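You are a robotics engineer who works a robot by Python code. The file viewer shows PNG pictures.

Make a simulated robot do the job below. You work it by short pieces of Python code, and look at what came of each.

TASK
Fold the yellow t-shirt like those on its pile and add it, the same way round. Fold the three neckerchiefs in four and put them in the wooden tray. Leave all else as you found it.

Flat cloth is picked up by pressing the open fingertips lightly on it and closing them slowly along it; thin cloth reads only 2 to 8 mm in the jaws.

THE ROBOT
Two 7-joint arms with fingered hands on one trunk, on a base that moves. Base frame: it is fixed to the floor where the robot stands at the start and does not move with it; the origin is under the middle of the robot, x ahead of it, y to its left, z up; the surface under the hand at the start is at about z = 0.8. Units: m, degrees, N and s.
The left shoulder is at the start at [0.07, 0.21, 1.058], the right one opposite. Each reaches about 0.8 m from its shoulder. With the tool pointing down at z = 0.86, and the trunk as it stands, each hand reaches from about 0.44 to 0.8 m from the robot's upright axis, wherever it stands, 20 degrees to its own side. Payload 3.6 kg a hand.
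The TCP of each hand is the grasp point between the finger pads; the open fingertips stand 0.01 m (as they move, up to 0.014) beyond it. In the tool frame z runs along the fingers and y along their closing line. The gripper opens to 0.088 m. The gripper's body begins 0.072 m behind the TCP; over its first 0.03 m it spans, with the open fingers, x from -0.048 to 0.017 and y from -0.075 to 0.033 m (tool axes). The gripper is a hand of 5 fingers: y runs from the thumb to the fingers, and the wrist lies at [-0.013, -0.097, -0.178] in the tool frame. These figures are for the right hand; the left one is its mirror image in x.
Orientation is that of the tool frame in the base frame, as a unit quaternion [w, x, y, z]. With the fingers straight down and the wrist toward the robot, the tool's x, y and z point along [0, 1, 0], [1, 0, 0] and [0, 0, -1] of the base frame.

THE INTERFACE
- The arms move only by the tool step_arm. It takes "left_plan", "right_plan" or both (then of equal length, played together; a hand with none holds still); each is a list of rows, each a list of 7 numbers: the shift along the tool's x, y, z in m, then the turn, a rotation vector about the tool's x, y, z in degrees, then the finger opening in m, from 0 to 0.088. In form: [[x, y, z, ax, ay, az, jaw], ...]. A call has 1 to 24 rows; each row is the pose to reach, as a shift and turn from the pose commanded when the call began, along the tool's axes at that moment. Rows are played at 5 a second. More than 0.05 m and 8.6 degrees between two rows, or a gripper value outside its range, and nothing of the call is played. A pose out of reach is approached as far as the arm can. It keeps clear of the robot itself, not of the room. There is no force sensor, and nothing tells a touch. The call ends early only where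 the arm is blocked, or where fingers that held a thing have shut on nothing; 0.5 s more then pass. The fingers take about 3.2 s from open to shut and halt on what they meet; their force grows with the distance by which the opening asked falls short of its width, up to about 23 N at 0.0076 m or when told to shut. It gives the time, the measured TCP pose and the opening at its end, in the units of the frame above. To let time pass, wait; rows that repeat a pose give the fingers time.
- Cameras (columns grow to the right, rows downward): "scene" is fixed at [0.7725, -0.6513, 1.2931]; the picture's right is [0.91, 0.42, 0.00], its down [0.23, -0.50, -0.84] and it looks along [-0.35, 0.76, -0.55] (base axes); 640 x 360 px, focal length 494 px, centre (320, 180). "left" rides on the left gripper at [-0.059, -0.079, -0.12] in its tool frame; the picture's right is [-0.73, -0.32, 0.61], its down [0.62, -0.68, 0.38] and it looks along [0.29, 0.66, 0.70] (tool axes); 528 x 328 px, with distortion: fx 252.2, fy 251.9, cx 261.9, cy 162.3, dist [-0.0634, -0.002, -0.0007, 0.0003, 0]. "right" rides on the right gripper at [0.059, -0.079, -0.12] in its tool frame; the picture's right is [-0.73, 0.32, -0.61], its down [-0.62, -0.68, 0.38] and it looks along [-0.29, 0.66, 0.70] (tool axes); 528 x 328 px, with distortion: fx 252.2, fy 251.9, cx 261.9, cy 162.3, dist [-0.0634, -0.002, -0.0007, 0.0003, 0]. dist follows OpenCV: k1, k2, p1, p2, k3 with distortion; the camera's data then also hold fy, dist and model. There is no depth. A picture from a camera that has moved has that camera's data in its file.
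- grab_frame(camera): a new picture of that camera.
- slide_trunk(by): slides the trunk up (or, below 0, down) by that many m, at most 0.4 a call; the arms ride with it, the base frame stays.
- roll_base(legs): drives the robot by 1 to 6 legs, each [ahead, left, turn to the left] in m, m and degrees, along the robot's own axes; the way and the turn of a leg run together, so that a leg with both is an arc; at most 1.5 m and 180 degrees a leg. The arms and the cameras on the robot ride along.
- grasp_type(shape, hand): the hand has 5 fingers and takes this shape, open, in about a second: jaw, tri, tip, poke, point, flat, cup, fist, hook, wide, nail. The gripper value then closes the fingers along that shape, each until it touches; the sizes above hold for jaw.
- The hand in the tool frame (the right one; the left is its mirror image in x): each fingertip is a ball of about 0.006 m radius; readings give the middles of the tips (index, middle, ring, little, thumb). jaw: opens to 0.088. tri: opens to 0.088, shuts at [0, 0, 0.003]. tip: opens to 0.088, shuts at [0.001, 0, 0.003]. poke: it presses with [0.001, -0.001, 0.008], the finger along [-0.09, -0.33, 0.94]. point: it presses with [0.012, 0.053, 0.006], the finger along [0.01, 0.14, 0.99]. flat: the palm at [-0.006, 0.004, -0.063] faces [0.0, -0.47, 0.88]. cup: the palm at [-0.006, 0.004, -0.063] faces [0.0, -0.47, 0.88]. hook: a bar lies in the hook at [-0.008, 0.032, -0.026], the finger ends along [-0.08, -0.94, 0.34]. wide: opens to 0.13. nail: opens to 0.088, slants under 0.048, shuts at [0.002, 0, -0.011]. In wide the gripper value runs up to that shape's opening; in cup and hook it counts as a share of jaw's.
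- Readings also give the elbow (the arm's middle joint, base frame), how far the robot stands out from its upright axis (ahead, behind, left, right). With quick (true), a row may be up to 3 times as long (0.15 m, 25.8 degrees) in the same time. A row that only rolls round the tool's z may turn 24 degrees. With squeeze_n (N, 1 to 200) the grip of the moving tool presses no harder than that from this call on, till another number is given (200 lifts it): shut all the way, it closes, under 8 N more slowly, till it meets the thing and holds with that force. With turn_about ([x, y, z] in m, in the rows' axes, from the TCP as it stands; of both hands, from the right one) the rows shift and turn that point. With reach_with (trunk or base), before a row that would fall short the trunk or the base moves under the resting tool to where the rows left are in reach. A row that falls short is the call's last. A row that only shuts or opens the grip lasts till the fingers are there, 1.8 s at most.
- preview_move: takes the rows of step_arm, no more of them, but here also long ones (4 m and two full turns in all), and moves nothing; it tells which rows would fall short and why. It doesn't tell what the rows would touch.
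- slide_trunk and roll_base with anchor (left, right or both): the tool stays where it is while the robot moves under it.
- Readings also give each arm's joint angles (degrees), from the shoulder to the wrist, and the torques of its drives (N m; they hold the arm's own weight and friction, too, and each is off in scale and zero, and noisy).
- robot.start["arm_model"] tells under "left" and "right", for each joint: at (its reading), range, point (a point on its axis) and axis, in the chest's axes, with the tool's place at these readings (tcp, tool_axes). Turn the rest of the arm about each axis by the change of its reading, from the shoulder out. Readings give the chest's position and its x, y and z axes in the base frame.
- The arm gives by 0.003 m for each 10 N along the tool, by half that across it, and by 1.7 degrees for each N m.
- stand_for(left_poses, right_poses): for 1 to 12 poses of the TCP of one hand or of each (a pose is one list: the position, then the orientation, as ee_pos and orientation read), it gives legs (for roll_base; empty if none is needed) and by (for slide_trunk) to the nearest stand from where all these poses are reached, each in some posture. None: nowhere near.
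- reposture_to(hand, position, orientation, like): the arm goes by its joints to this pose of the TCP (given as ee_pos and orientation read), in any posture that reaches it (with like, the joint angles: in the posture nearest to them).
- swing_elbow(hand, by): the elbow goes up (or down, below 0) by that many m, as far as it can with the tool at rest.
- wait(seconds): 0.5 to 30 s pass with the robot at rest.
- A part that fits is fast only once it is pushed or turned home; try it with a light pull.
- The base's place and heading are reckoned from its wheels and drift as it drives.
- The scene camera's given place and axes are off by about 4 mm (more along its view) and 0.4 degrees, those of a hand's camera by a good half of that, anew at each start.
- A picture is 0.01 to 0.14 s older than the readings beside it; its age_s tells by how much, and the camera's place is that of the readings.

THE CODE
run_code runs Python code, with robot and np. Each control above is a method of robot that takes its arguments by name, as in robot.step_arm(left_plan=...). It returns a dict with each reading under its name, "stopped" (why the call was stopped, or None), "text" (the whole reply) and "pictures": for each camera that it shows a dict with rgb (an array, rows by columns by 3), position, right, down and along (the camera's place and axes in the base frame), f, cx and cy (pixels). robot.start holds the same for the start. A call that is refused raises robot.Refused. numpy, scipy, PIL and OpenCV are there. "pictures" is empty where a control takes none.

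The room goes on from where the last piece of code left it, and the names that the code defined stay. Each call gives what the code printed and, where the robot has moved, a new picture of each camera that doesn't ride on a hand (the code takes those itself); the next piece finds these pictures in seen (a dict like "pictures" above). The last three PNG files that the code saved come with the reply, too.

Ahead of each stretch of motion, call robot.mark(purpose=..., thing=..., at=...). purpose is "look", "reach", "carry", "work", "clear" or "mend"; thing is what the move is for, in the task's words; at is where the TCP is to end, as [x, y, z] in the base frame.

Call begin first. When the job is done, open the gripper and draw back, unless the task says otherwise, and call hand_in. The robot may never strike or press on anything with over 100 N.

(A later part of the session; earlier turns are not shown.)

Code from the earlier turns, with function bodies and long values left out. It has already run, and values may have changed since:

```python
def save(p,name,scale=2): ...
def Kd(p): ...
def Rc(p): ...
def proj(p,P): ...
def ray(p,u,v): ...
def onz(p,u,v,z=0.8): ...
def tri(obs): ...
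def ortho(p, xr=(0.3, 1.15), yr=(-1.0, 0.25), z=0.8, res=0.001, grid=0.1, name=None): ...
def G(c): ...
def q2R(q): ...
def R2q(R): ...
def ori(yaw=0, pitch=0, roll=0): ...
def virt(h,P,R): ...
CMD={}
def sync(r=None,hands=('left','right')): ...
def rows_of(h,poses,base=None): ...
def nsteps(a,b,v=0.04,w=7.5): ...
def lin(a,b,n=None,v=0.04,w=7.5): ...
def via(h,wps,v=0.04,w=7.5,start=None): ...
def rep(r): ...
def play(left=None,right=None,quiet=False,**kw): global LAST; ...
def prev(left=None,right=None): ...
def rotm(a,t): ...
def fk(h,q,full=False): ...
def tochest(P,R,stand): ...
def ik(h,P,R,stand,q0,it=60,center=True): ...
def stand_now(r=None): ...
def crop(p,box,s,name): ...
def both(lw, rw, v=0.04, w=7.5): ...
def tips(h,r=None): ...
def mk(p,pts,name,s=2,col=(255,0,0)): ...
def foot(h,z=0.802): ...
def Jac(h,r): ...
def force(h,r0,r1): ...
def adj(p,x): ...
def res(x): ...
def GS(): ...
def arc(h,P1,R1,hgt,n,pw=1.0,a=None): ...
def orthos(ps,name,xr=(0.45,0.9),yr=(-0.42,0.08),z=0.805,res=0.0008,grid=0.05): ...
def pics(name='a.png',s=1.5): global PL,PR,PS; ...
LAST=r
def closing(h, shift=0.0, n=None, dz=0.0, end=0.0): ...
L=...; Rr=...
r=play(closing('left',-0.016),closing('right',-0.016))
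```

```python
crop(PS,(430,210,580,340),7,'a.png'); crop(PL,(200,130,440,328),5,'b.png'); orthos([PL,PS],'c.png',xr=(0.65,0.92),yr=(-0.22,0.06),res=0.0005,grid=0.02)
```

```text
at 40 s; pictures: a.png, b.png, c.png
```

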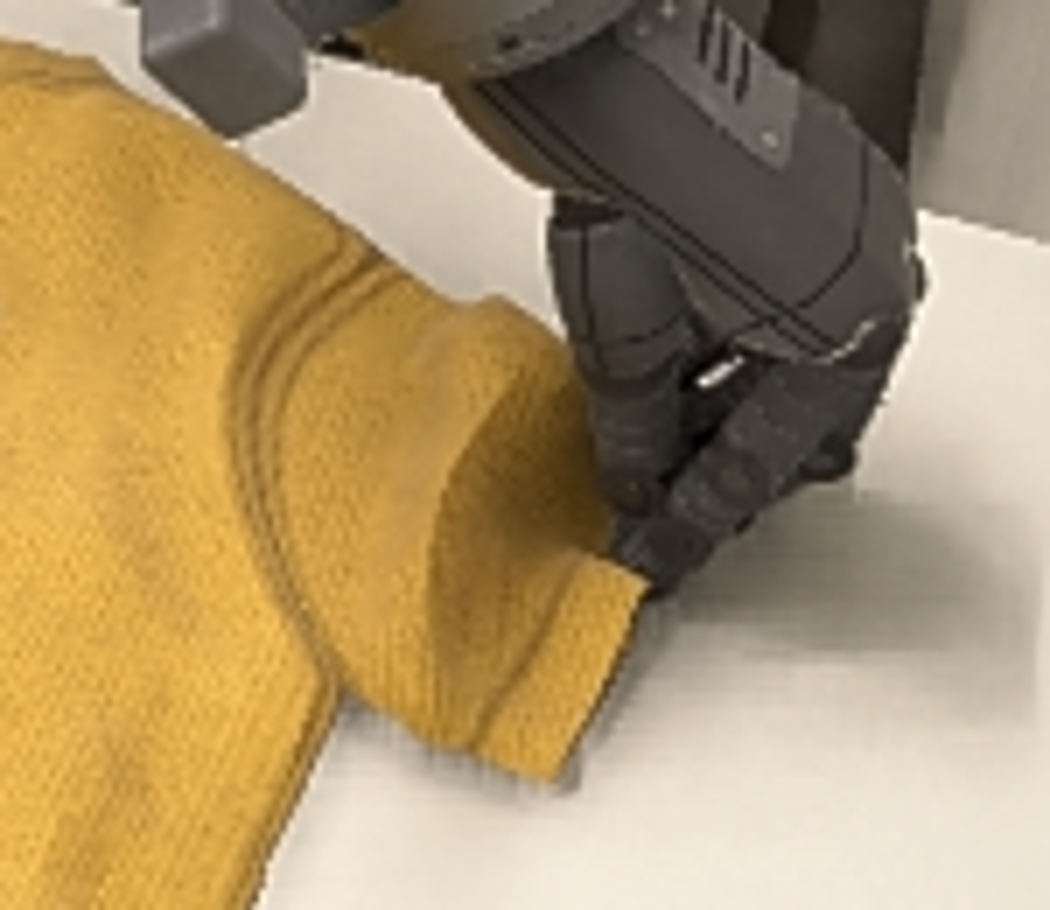

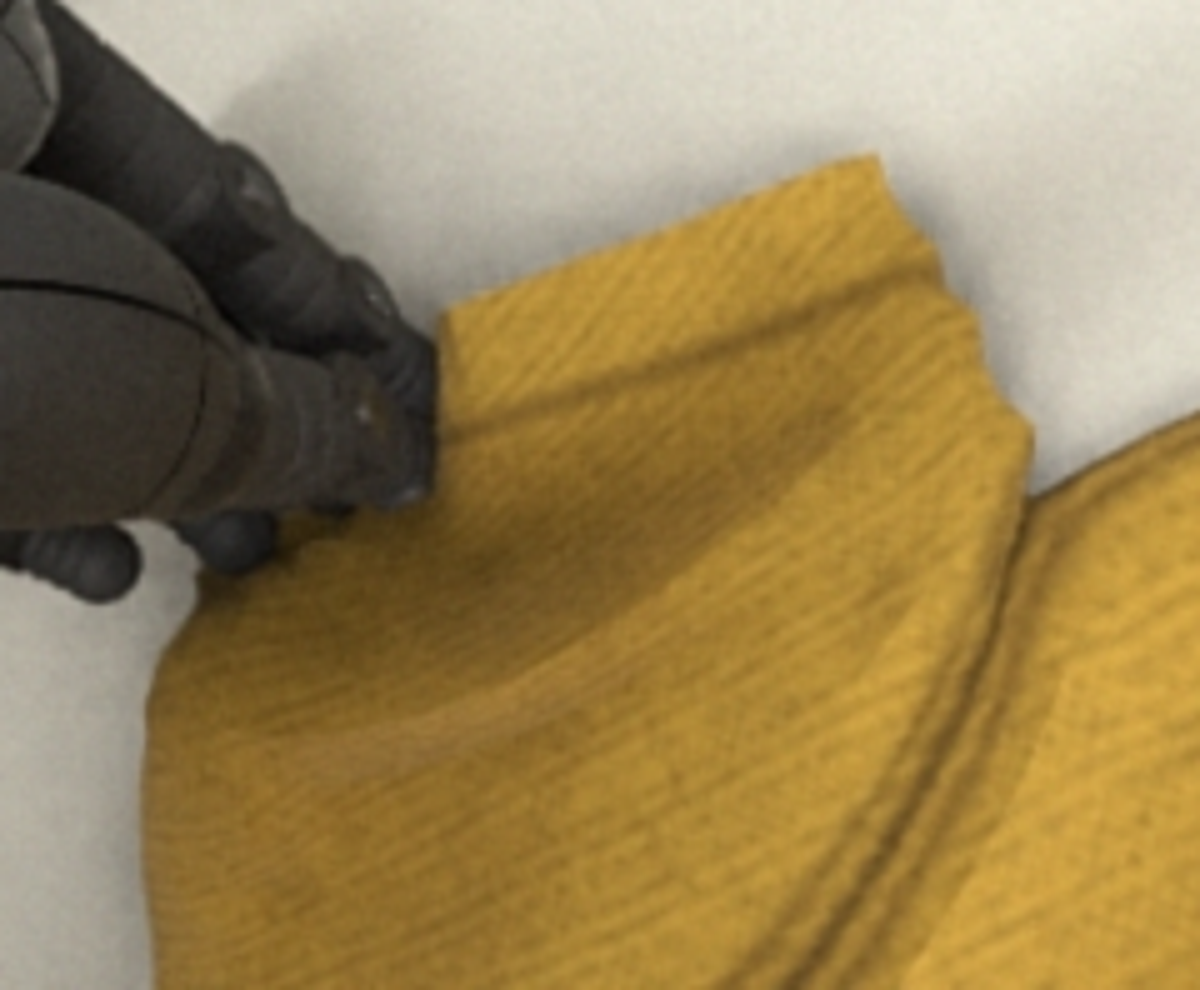

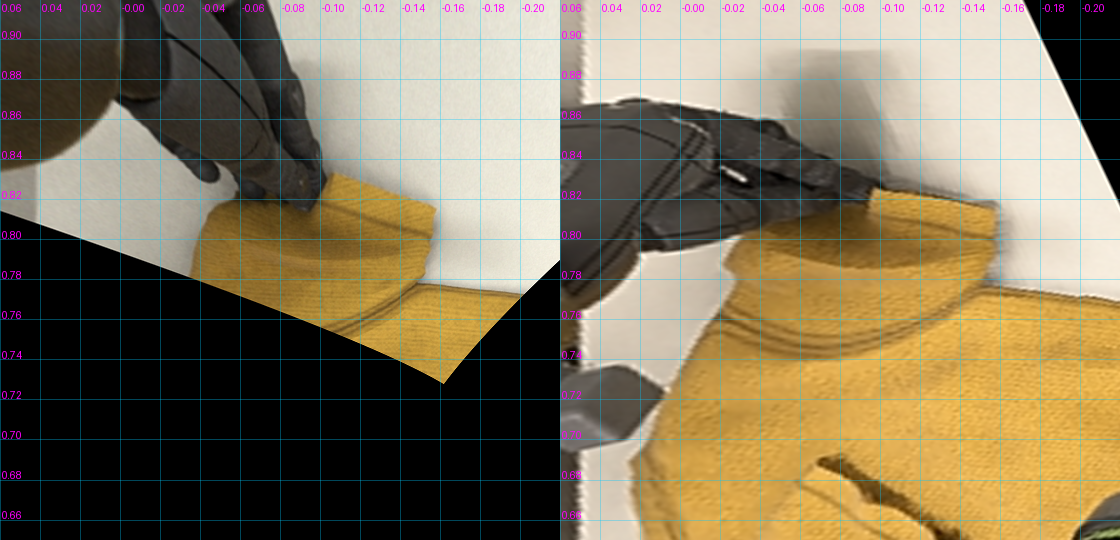

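```python
robot.mark(purpose='mend',thing='yellow t-shirt, far sleeve',at=[0.808,-0.093,0.81])
r=play(left=via('left',[((0.826,-0.093,0.826),None,0.014,0.009),((0.818,-0.093,0.838),ori(0,1),0.028,0.008),((0.809,-0.093,0.838),ori(0,1.5),0.038,0.005),((0.809,-0.093,0.82),None,None,0.009),((0.809,-0.093,0.809),None,None,0.0055)]))
pics('a.png'); crop(PS,(430,210,580,340),6,'b.png')
```

```text
left [ 0.8086 -0.093   0.8115] err [-0.4  0.   2.5] ang 0.3 jaw 0.0371 elbow [0.487, 0.092, 1.082] q [97.4, 20.5, -117.5, 69.0, 69.5, -46.0, 64.7]
right [ 0.7329 -0.3436  0.8108] err [-0.1 -0.6  1.8] ang 0.3 jaw 0.0063 elbow [0.456, -0.563, 1.097] q [101.5, 34.1, -118.7, 93.8, 59.1, -51.8, 76.4]
t 42.8 stopped None base [0.1191, -0.2001, -0.1] chest [0.1234, -0.2013, 1.0571]
at 43 s; pictures: scene, a.png, b.png
```

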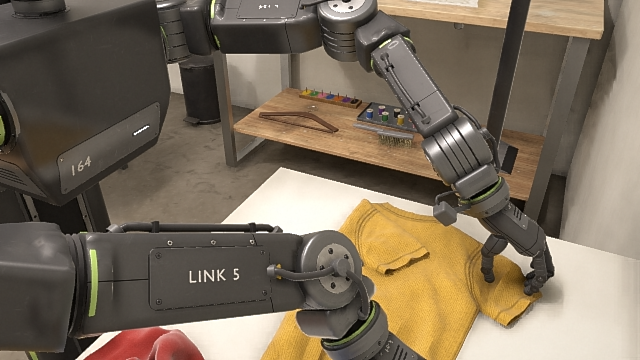

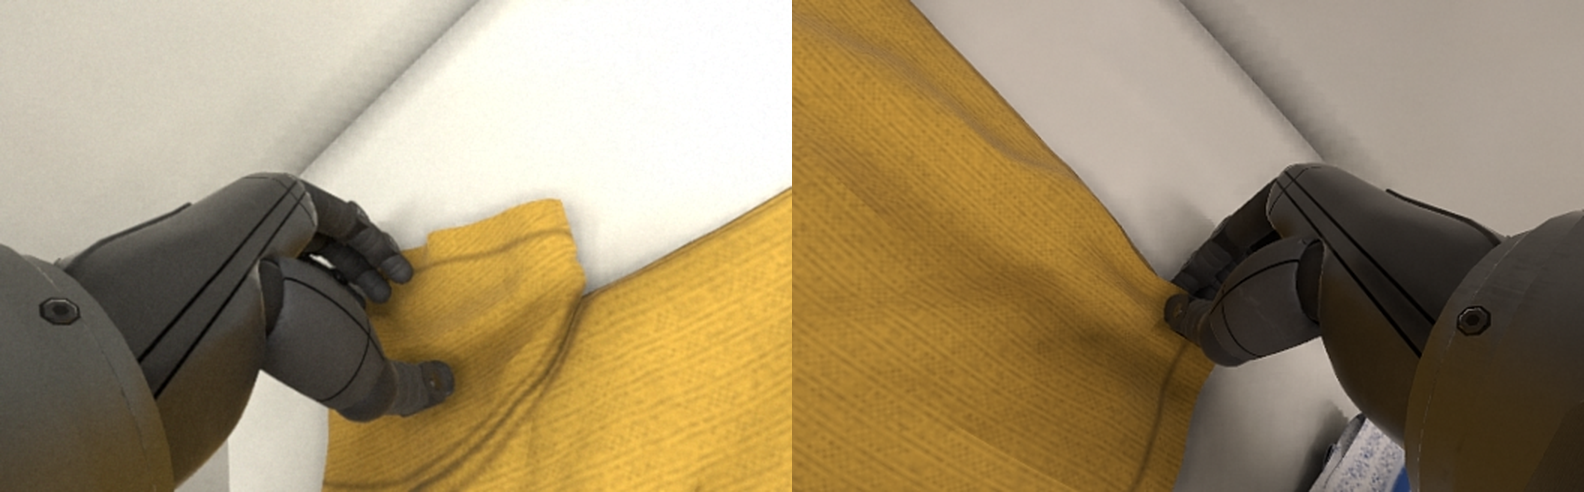

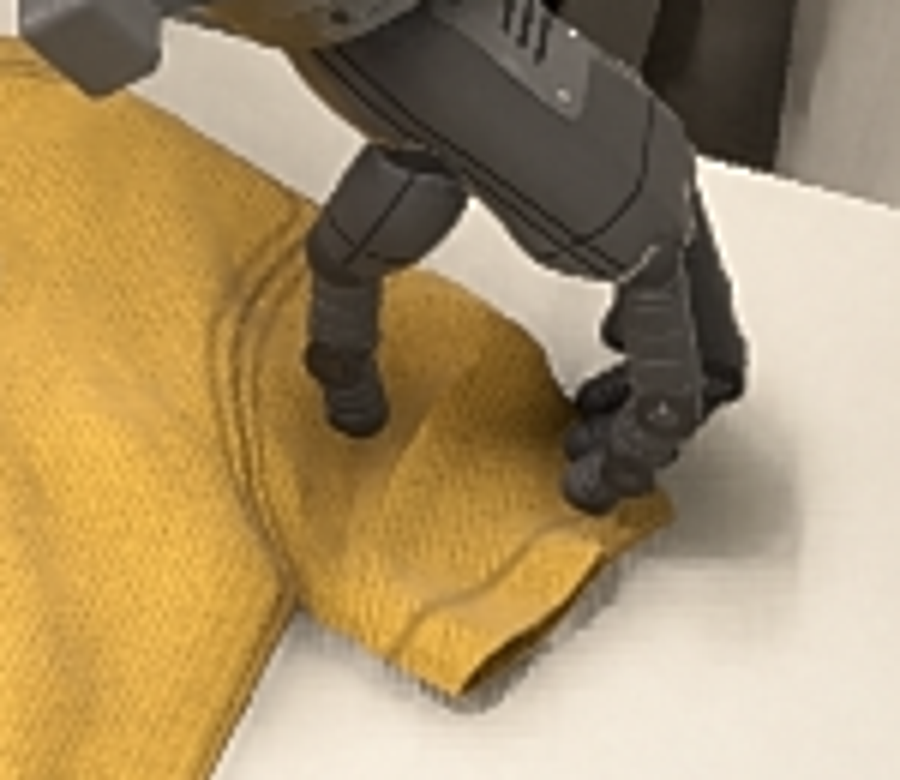

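```python
r=play(left=closing('left',-0.016))
print(r['left_fingertips'],tips('left')[[0,4]].round(3))
pics('a.png'); crop(PS,(400,190,580,340),6,'b.png'); orthos([PL,PR,PS],'c.png',xr=(0.5,0.9))
```

```text
left [ 0.7931 -0.0937  0.811 ] err [ 0.1 -0.7  2.4] ang 0.4 jaw 0.0066 elbow [0.483, 0.103, 1.086] q [98.4, 22.6, -117.9, 74.7, 66.1, -47.1, 69.3]
right [ 0.7329 -0.3437  0.8108] err [-0.1 -0.7  1.8] ang 0.3 jaw 0.0063 elbow [0.456, -0.562, 1.097] q [101.5, 34.1, -118.6, 93.8, 59.1, -51.8, 76.3]
t 45.2 stopped None base [0.1191, -0.2001, -0.2] chest [0.1232, -0.2016, 1.057]
[[-0.0046, 0.013, 0.0041], [0.0105, 0.0048, 0.0007], [0.0227, 0.0063, 0.0005], [0.0365, 0.007, -0.0101], [-0.0023, 0.0032, -0.0026]] [[ 0.806 -0.098  0.807]
 [ 0.796 -0.096  0.814]]
at 46 s; pictures: scene, a.png, b.png, c.png
```

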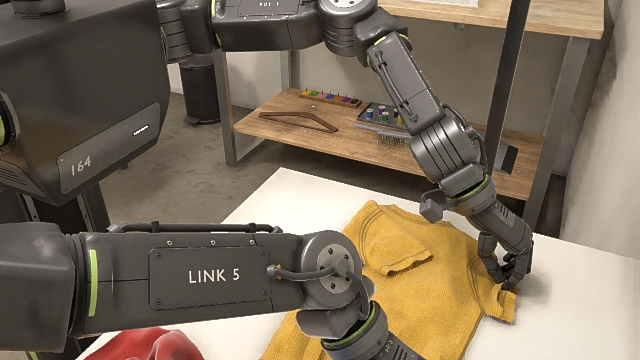

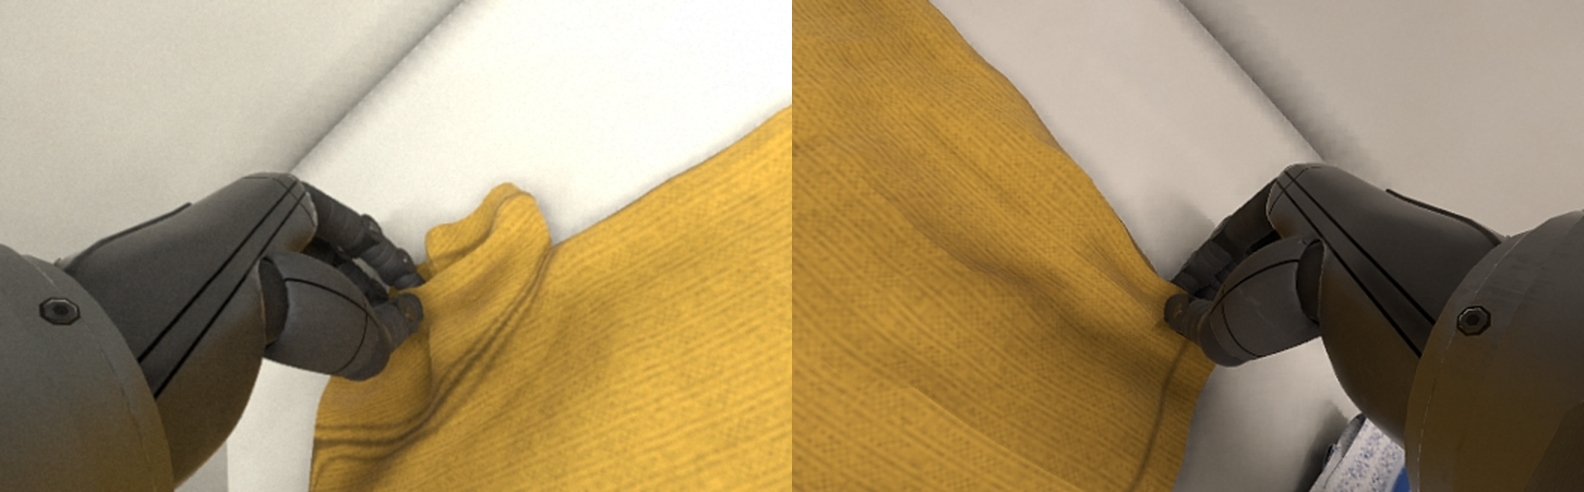

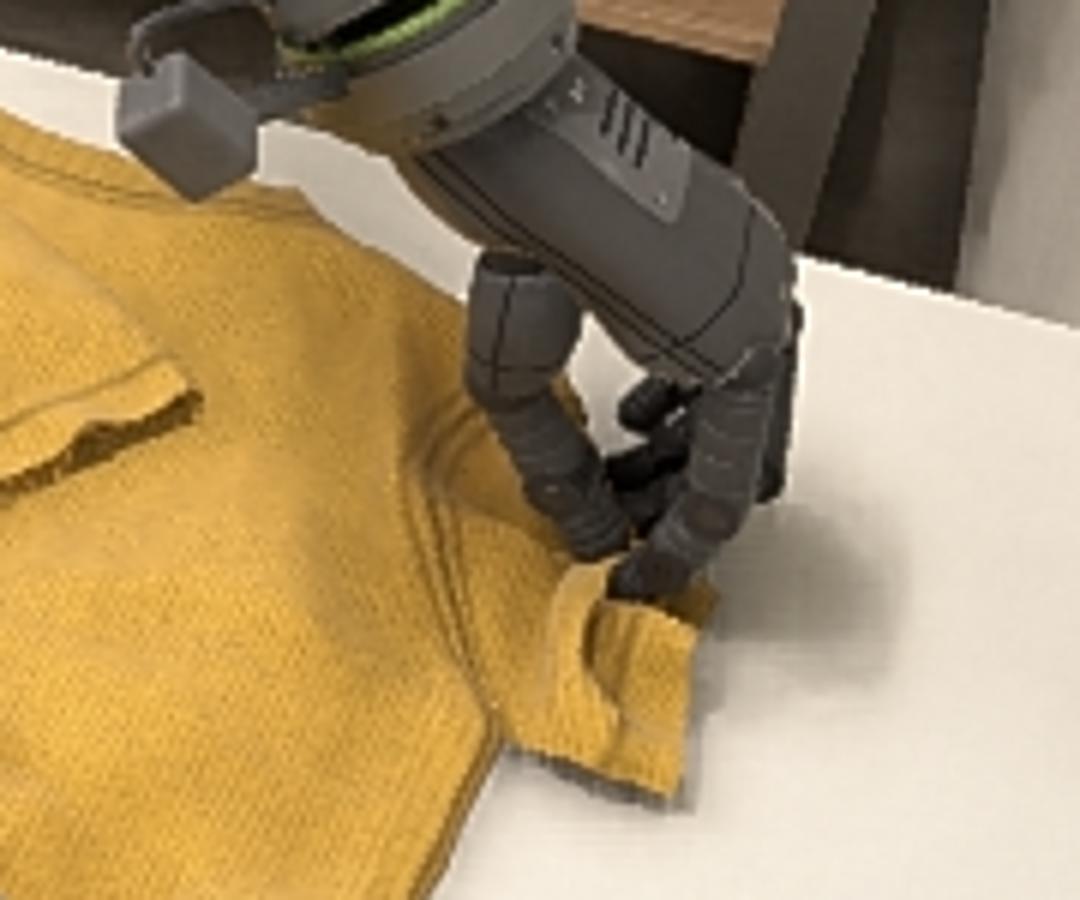

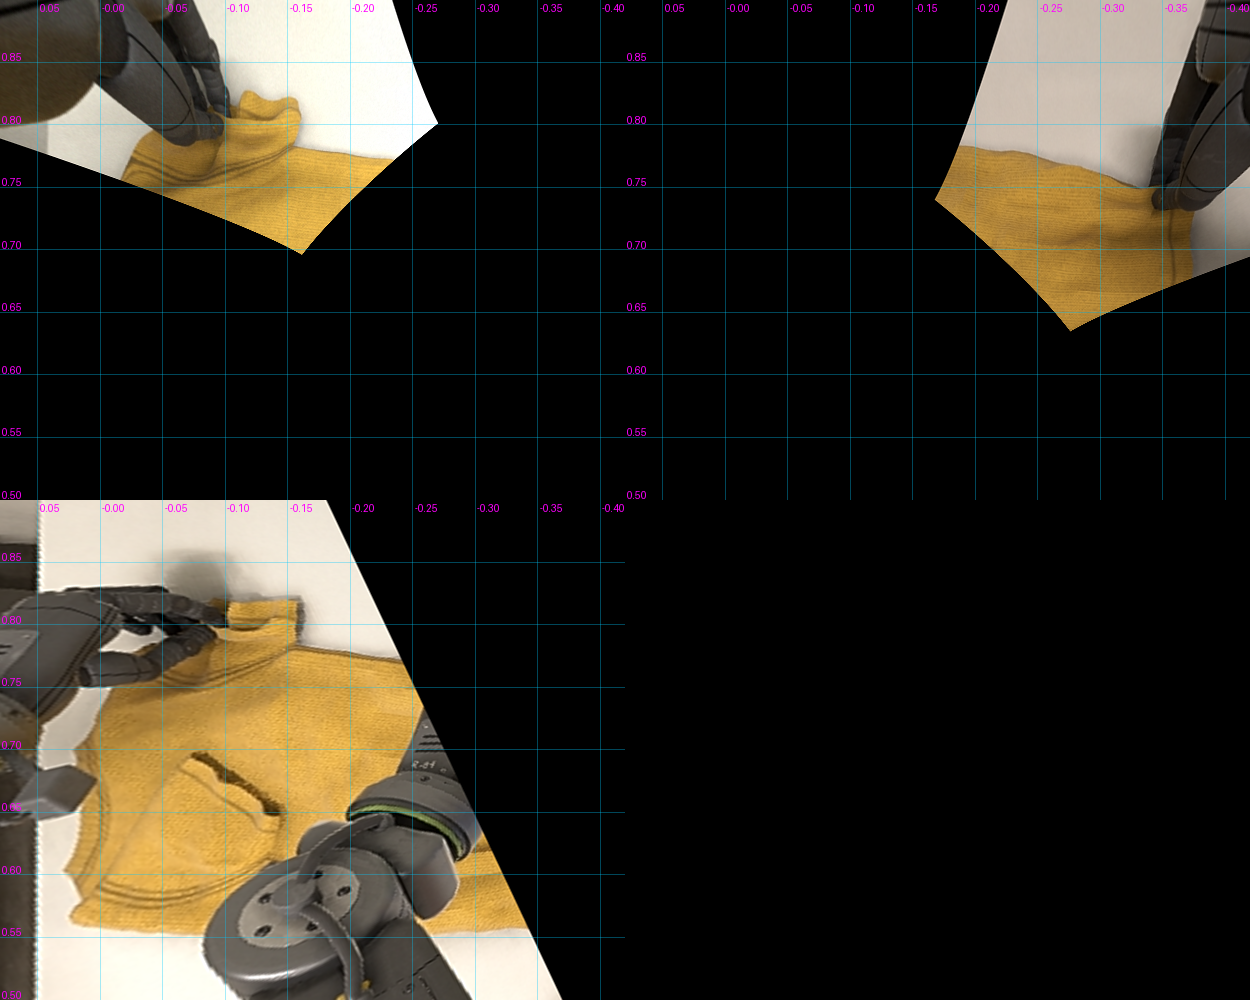

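```python
robot.mark(purpose='work',thing='yellow t-shirt, fold far side in',at=[0.643,-0.093,0.826])
AL=arc('left',(0.643,-0.091,0.828),ori(0,32),0.062,14)
AR=arc('right',(0.696,-0.343,0.822),ori(0,32),0.026,14)
prev(AL,AR)
r=play(AL,AR)
pics('a.png'); save(PS,'b.png'); orthos([PL,PR,PS],'c.png',xr=(0.5,0.9),z=0.81)
```

```text
every row is in reach
left fingertips at the last pose, as now bent (base frame): [[0.654, -0.099, 0.831], [0.648, -0.082, 0.83], [0.647, -0.068, 0.83], [0.643, -0.055, 0.839], [0.645, -0.094, 0.833]]
right fingertips at the last pose, as now bent (base frame): [[0.707, -0.342, 0.825], [0.705, -0.352, 0.824], [0.7, -0.366, 0.824], [0.696, -0.379, 0.833], [0.696, -0.344, 0.823]]
left [ 0.6427 -0.0906  0.8273] err [-0.3  0.4 -0.7] ang 0.3 jaw 0.0053 elbow [0.464, 0.128, 1.137] q [110.6, 26.1, -142.2, 128.1, 8.5, -80.9, 134.7]
right [ 0.6962 -0.3428  0.8218] err [ 0.2  0.2 -0.2] ang 0.3 jaw 0.0063 elbow [0.433, -0.602, 1.054] q [92.5, 42.9, -120.1, 118.0, 1.7, -70.5, 110.8]
t 49.0 stopped None base [0.1191, -0.2001, -0.1] chest [0.1239, -0.201, 1.0584]
at 49 s; pictures: scene, a.png, b.png, c.png
```

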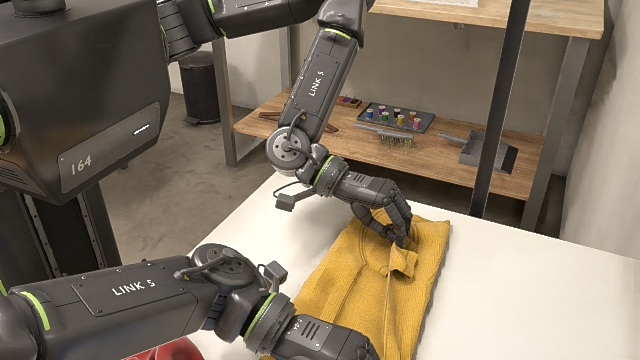

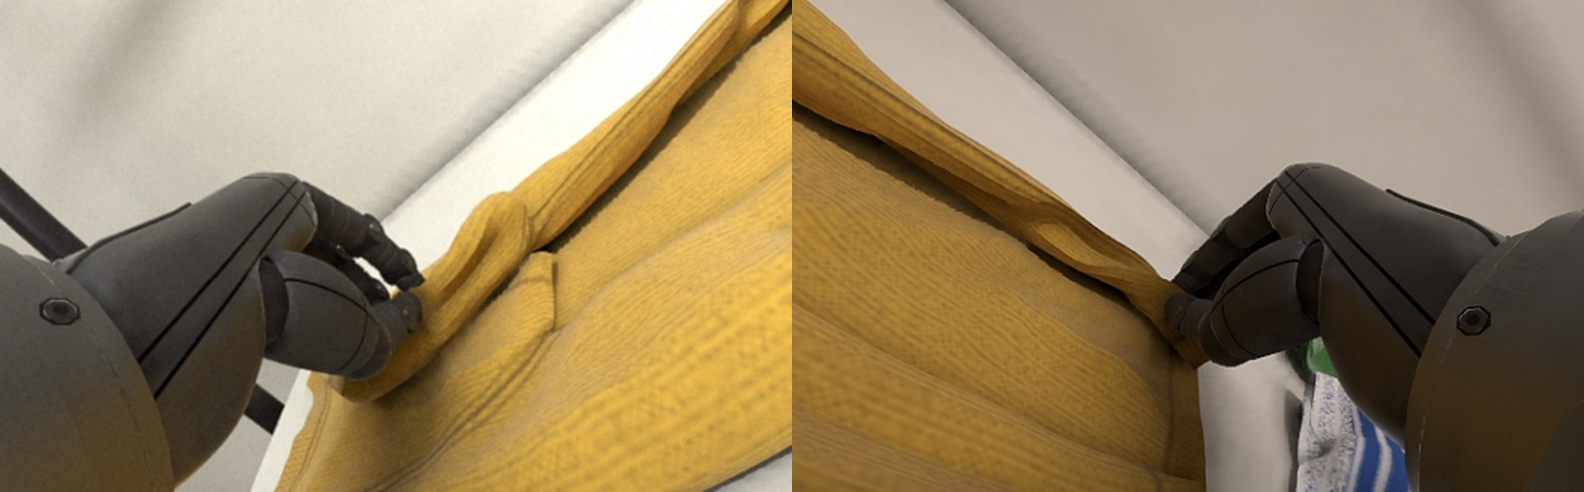

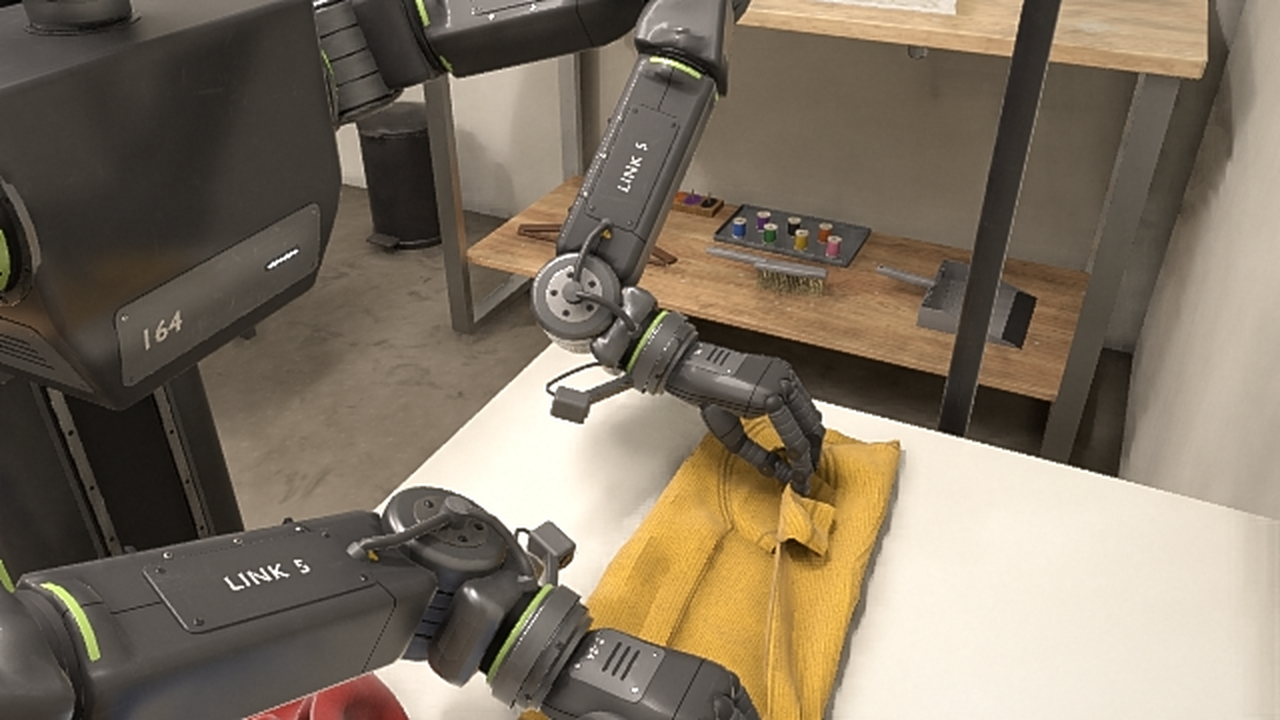

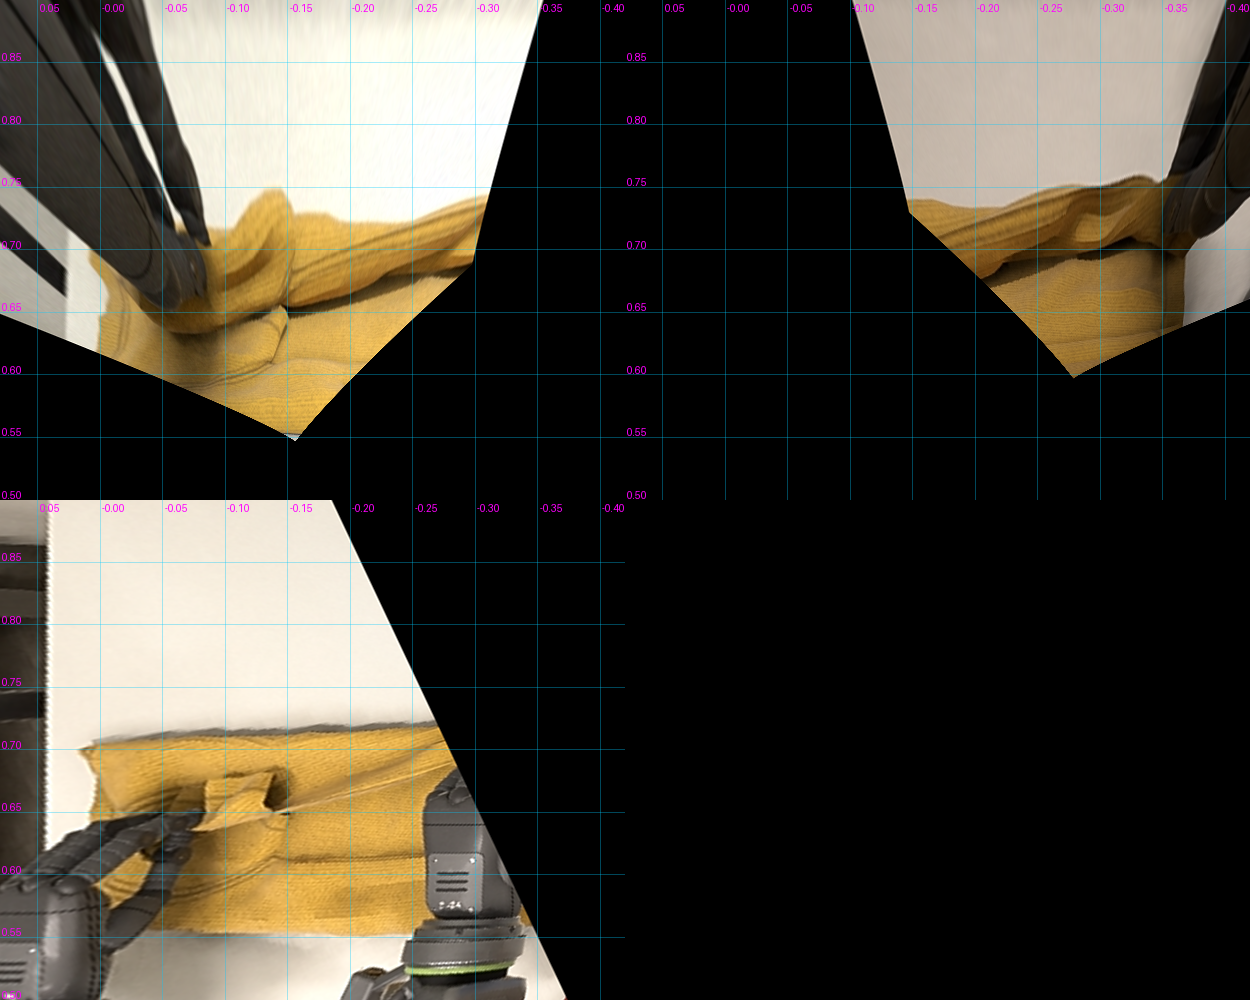

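```python
L,Rr=both([((0.676,-0.091,0.826),ori(0,32),None,0.008)],[((0.692,-0.343,0.821),ori(0,32),None)])
r=play(L,Rr)
pics('a.png'); crop(PS,(300,190,480,360),6,'b.png'); orthos([PS],'c.png',xr=(0.5,0.8),z=0.81,res=0.0005)
```

```text
left [ 0.6755 -0.0909  0.826 ] err [-0.5  0.1  0. ] ang 0.2 jaw 0.0053 elbow [0.461, 0.15, 1.107] q [104.2, 31.2, -134.0, 121.2, 7.1, -76.0, 125.2]
right [ 0.692  -0.3434  0.8205] err [ 0.  -0.4 -0.5] ang 0.3 jaw 0.0063 elbow [0.432, -0.603, 1.054] q [92.1, 43.1, -120.3, 118.7, 1.1, -71.1, 111.1]
t 50.6 stopped None base [0.1191, -0.2001, -0.2] chest [0.1239, -0.2013, 1.0597]
at 51 s; pictures: scene, a.png, b.png, c.png
```

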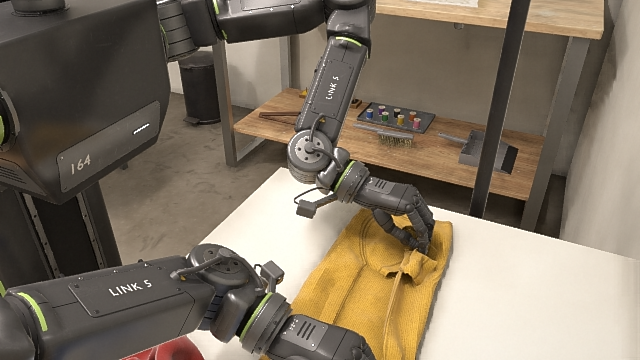

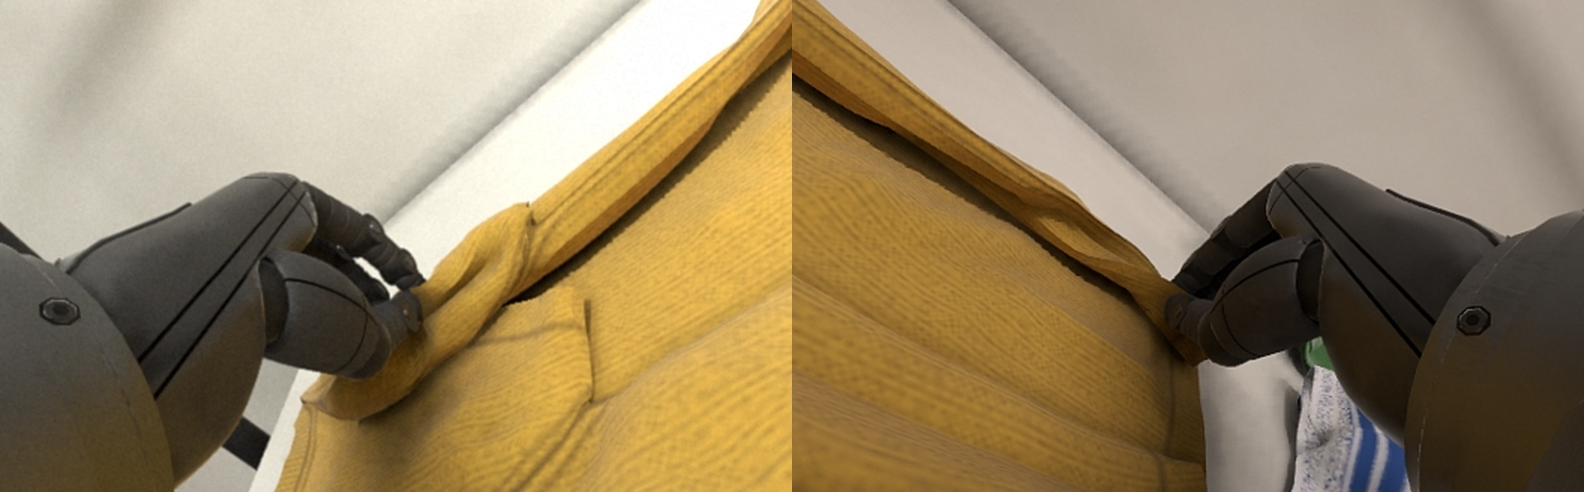

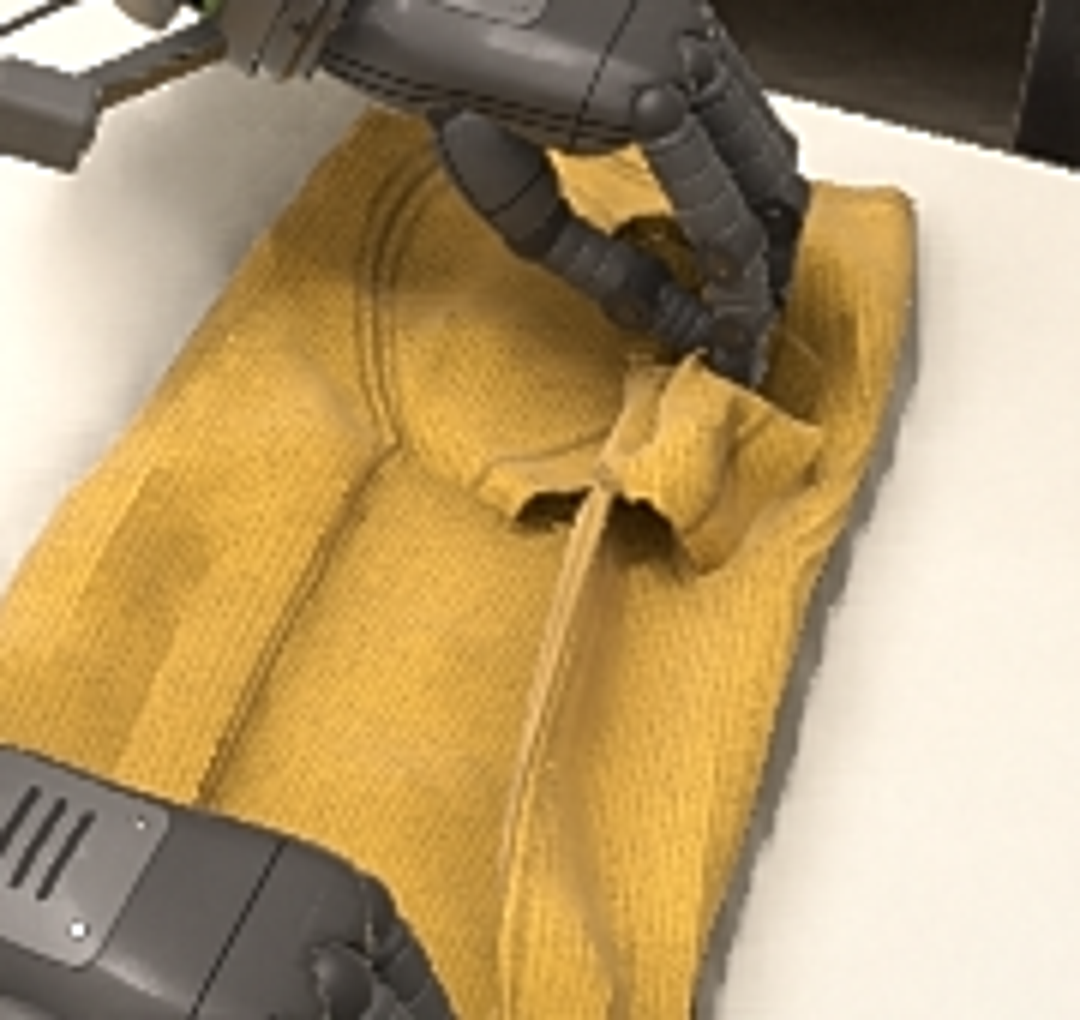

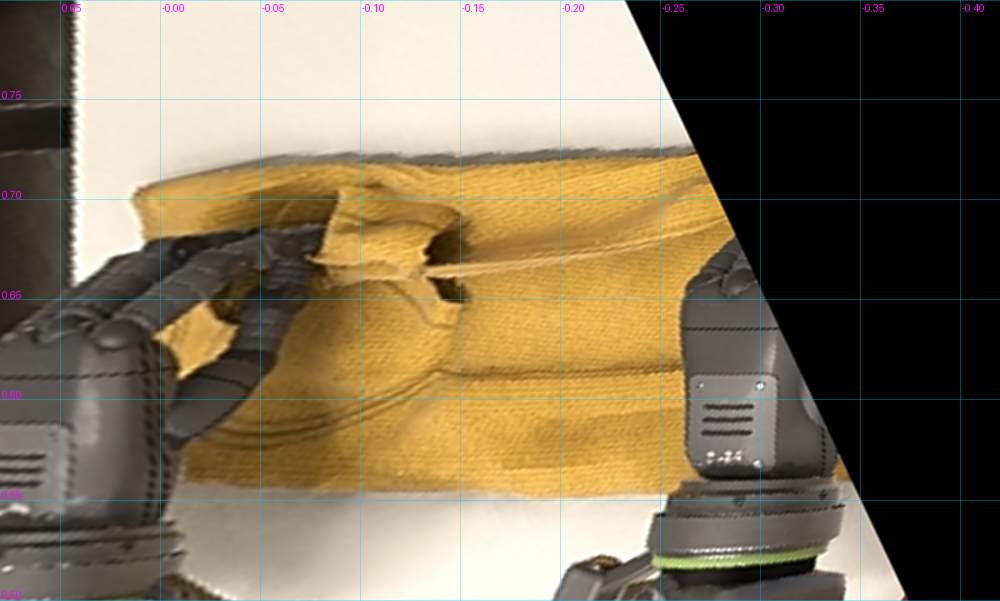

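```python
robot.mark(purpose='clear',thing='yellow t-shirt, far side',at=[0.665,-0.091,0.85])
L,Rr=both([((0.668,-0.091,0.829),ori(0,18),0.024),((0.668,-0.091,0.856),ori(0,5),0.03,0.012)],[((0.680,-0.343,0.825),ori(0,18),0.024),((0.668,-0.343,0.85),ori(0,5),0.03)])
r=play(L,Rr)
pics('a.png'); crop(PS,(300,190,480,360),6,'b.png'); orthos([PL,PR,PS],'c.png',xr=(0.5,0.8),z=0.81)
```

```text
left [ 0.6678 -0.0913  0.8559] err [-0.2 -0.3 -0.1] ang 0.2 jaw 0.0301 elbow [0.442, 0.165, 1.144] q [112.4, 35.1, -123.1, 114.4, 51.8, -60.0, 95.1]
right [ 0.668  -0.3429  0.85  ] err [0.  0.1 0. ] ang 0.3 jaw 0.0294 elbow [0.426, -0.601, 1.115] q [106.9, 42.8, -117.5, 115.4, 49.4, -61.7, 88.2]
t 52.7 stopped None base [0.1191, -0.2001, -0.2] chest [0.124, -0.2013, 1.0575]
at 53 s; pictures: scene, a.png, b.png, c.png
```

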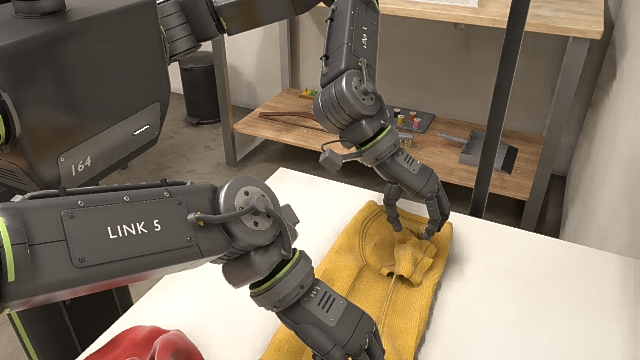

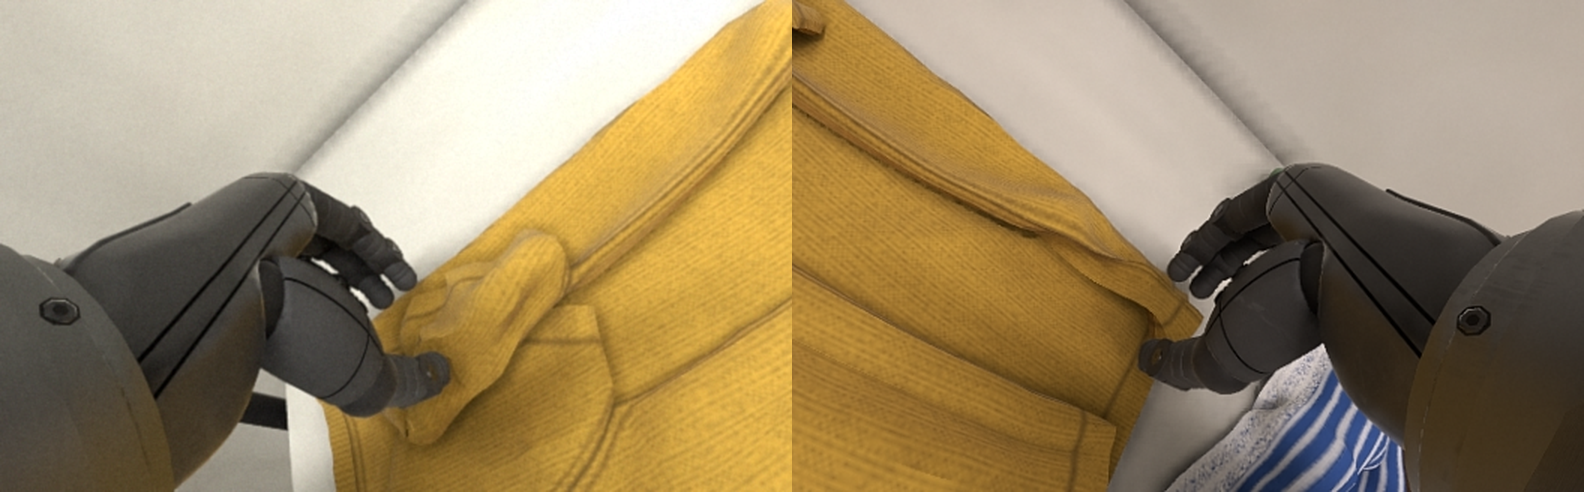

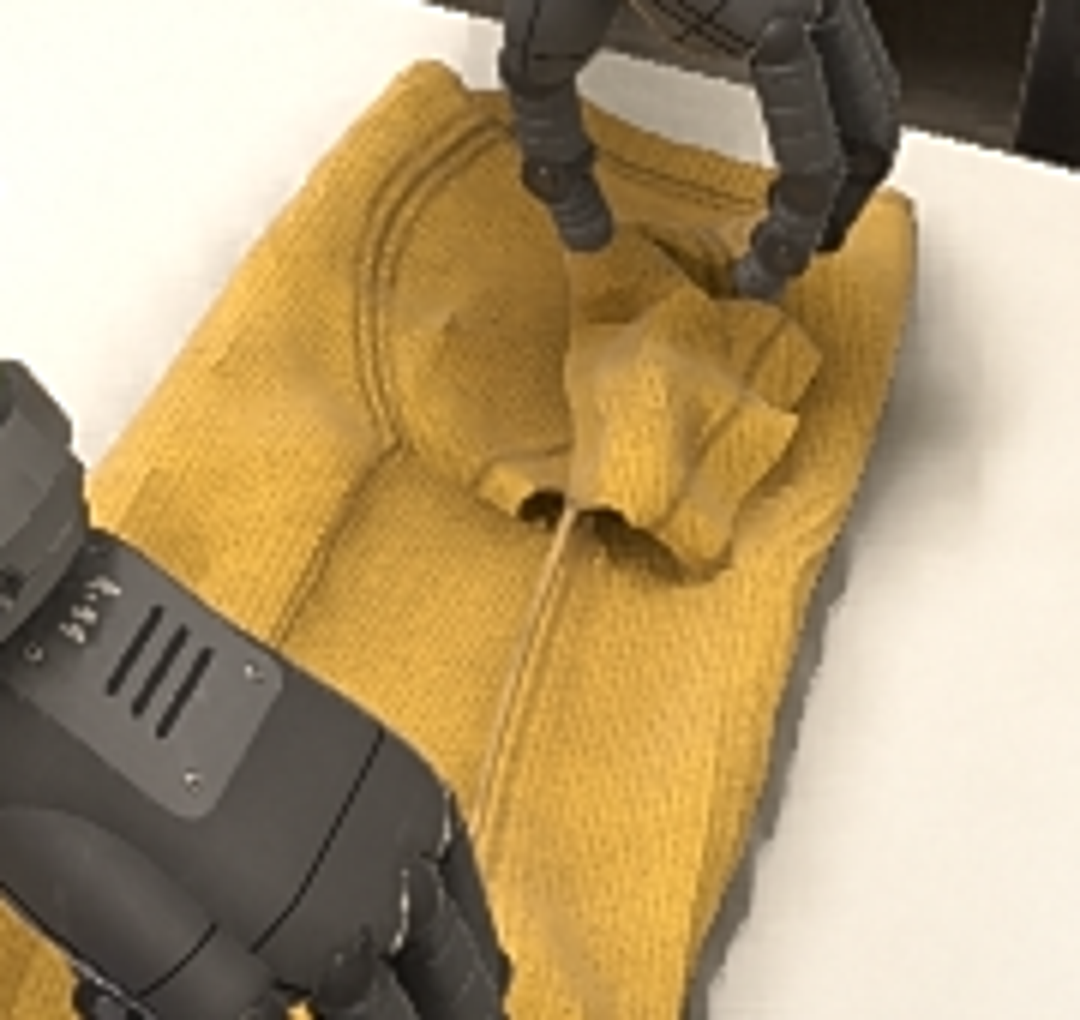

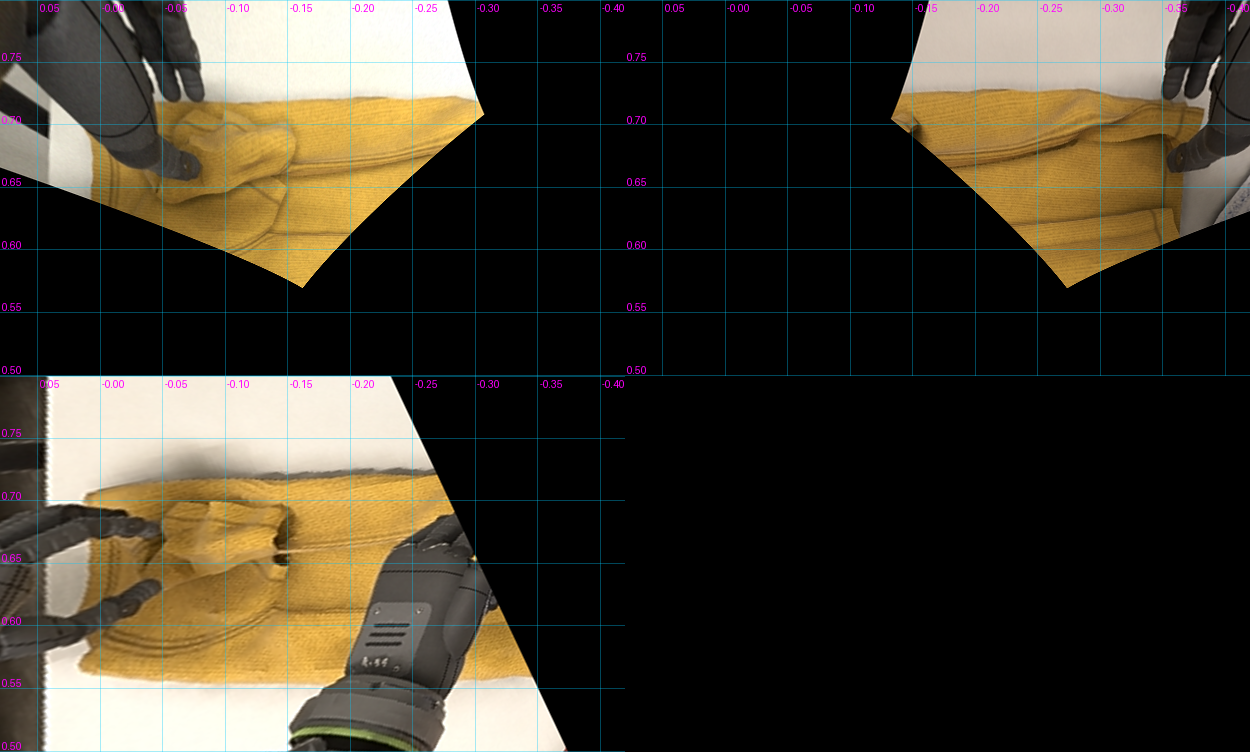

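```python
robot.mark(purpose='work',thing='yellow t-shirt, smooth far sleeve',at=[0.575,-0.10,0.823])
L,Rr=both([((0.712,-0.102,0.856),ori(0,0),0.008,0.015),((0.718,-0.104,0.824),None,0.008,0.012),((0.665,-0.104,0.823),None,None,0.013)],
          [((0.715,-0.338,0.848),ori(0,0),0.008),((0.727,-0.338,0.824),None,0.008),((0.684,-0.338,0.822),None,None)])
r=play(L,Rr)
pics('a.png'); crop(PS,(300,190,480,360),6,'b.png'); orthos([PL,PR,PS],'c.png',xr=(0.5,0.8),z=0.81)
```

```text
left [ 0.6648 -0.1036  0.8231] err [-0.2  0.4  0.1] ang 0.2 jaw 0.007 elbow [0.456, 0.149, 1.129] q [108.3, 31.7, -123.0, 110.0, 55.5, -58.5, 93.4]
right [ 0.6842 -0.338   0.8217] err [ 0.2  0.  -0.3] ang 0.2 jaw 0.0073 elbow [0.442, -0.583, 1.106] q [103.9, 38.7, -118.3, 107.2, 54.6, -57.8, 83.9]
t 55.6 stopped None base [0.1191, -0.2001, -0.2] chest [0.1242, -0.2013, 1.058]
at 56 s; pictures: scene, a.png, b.png, c.png
```

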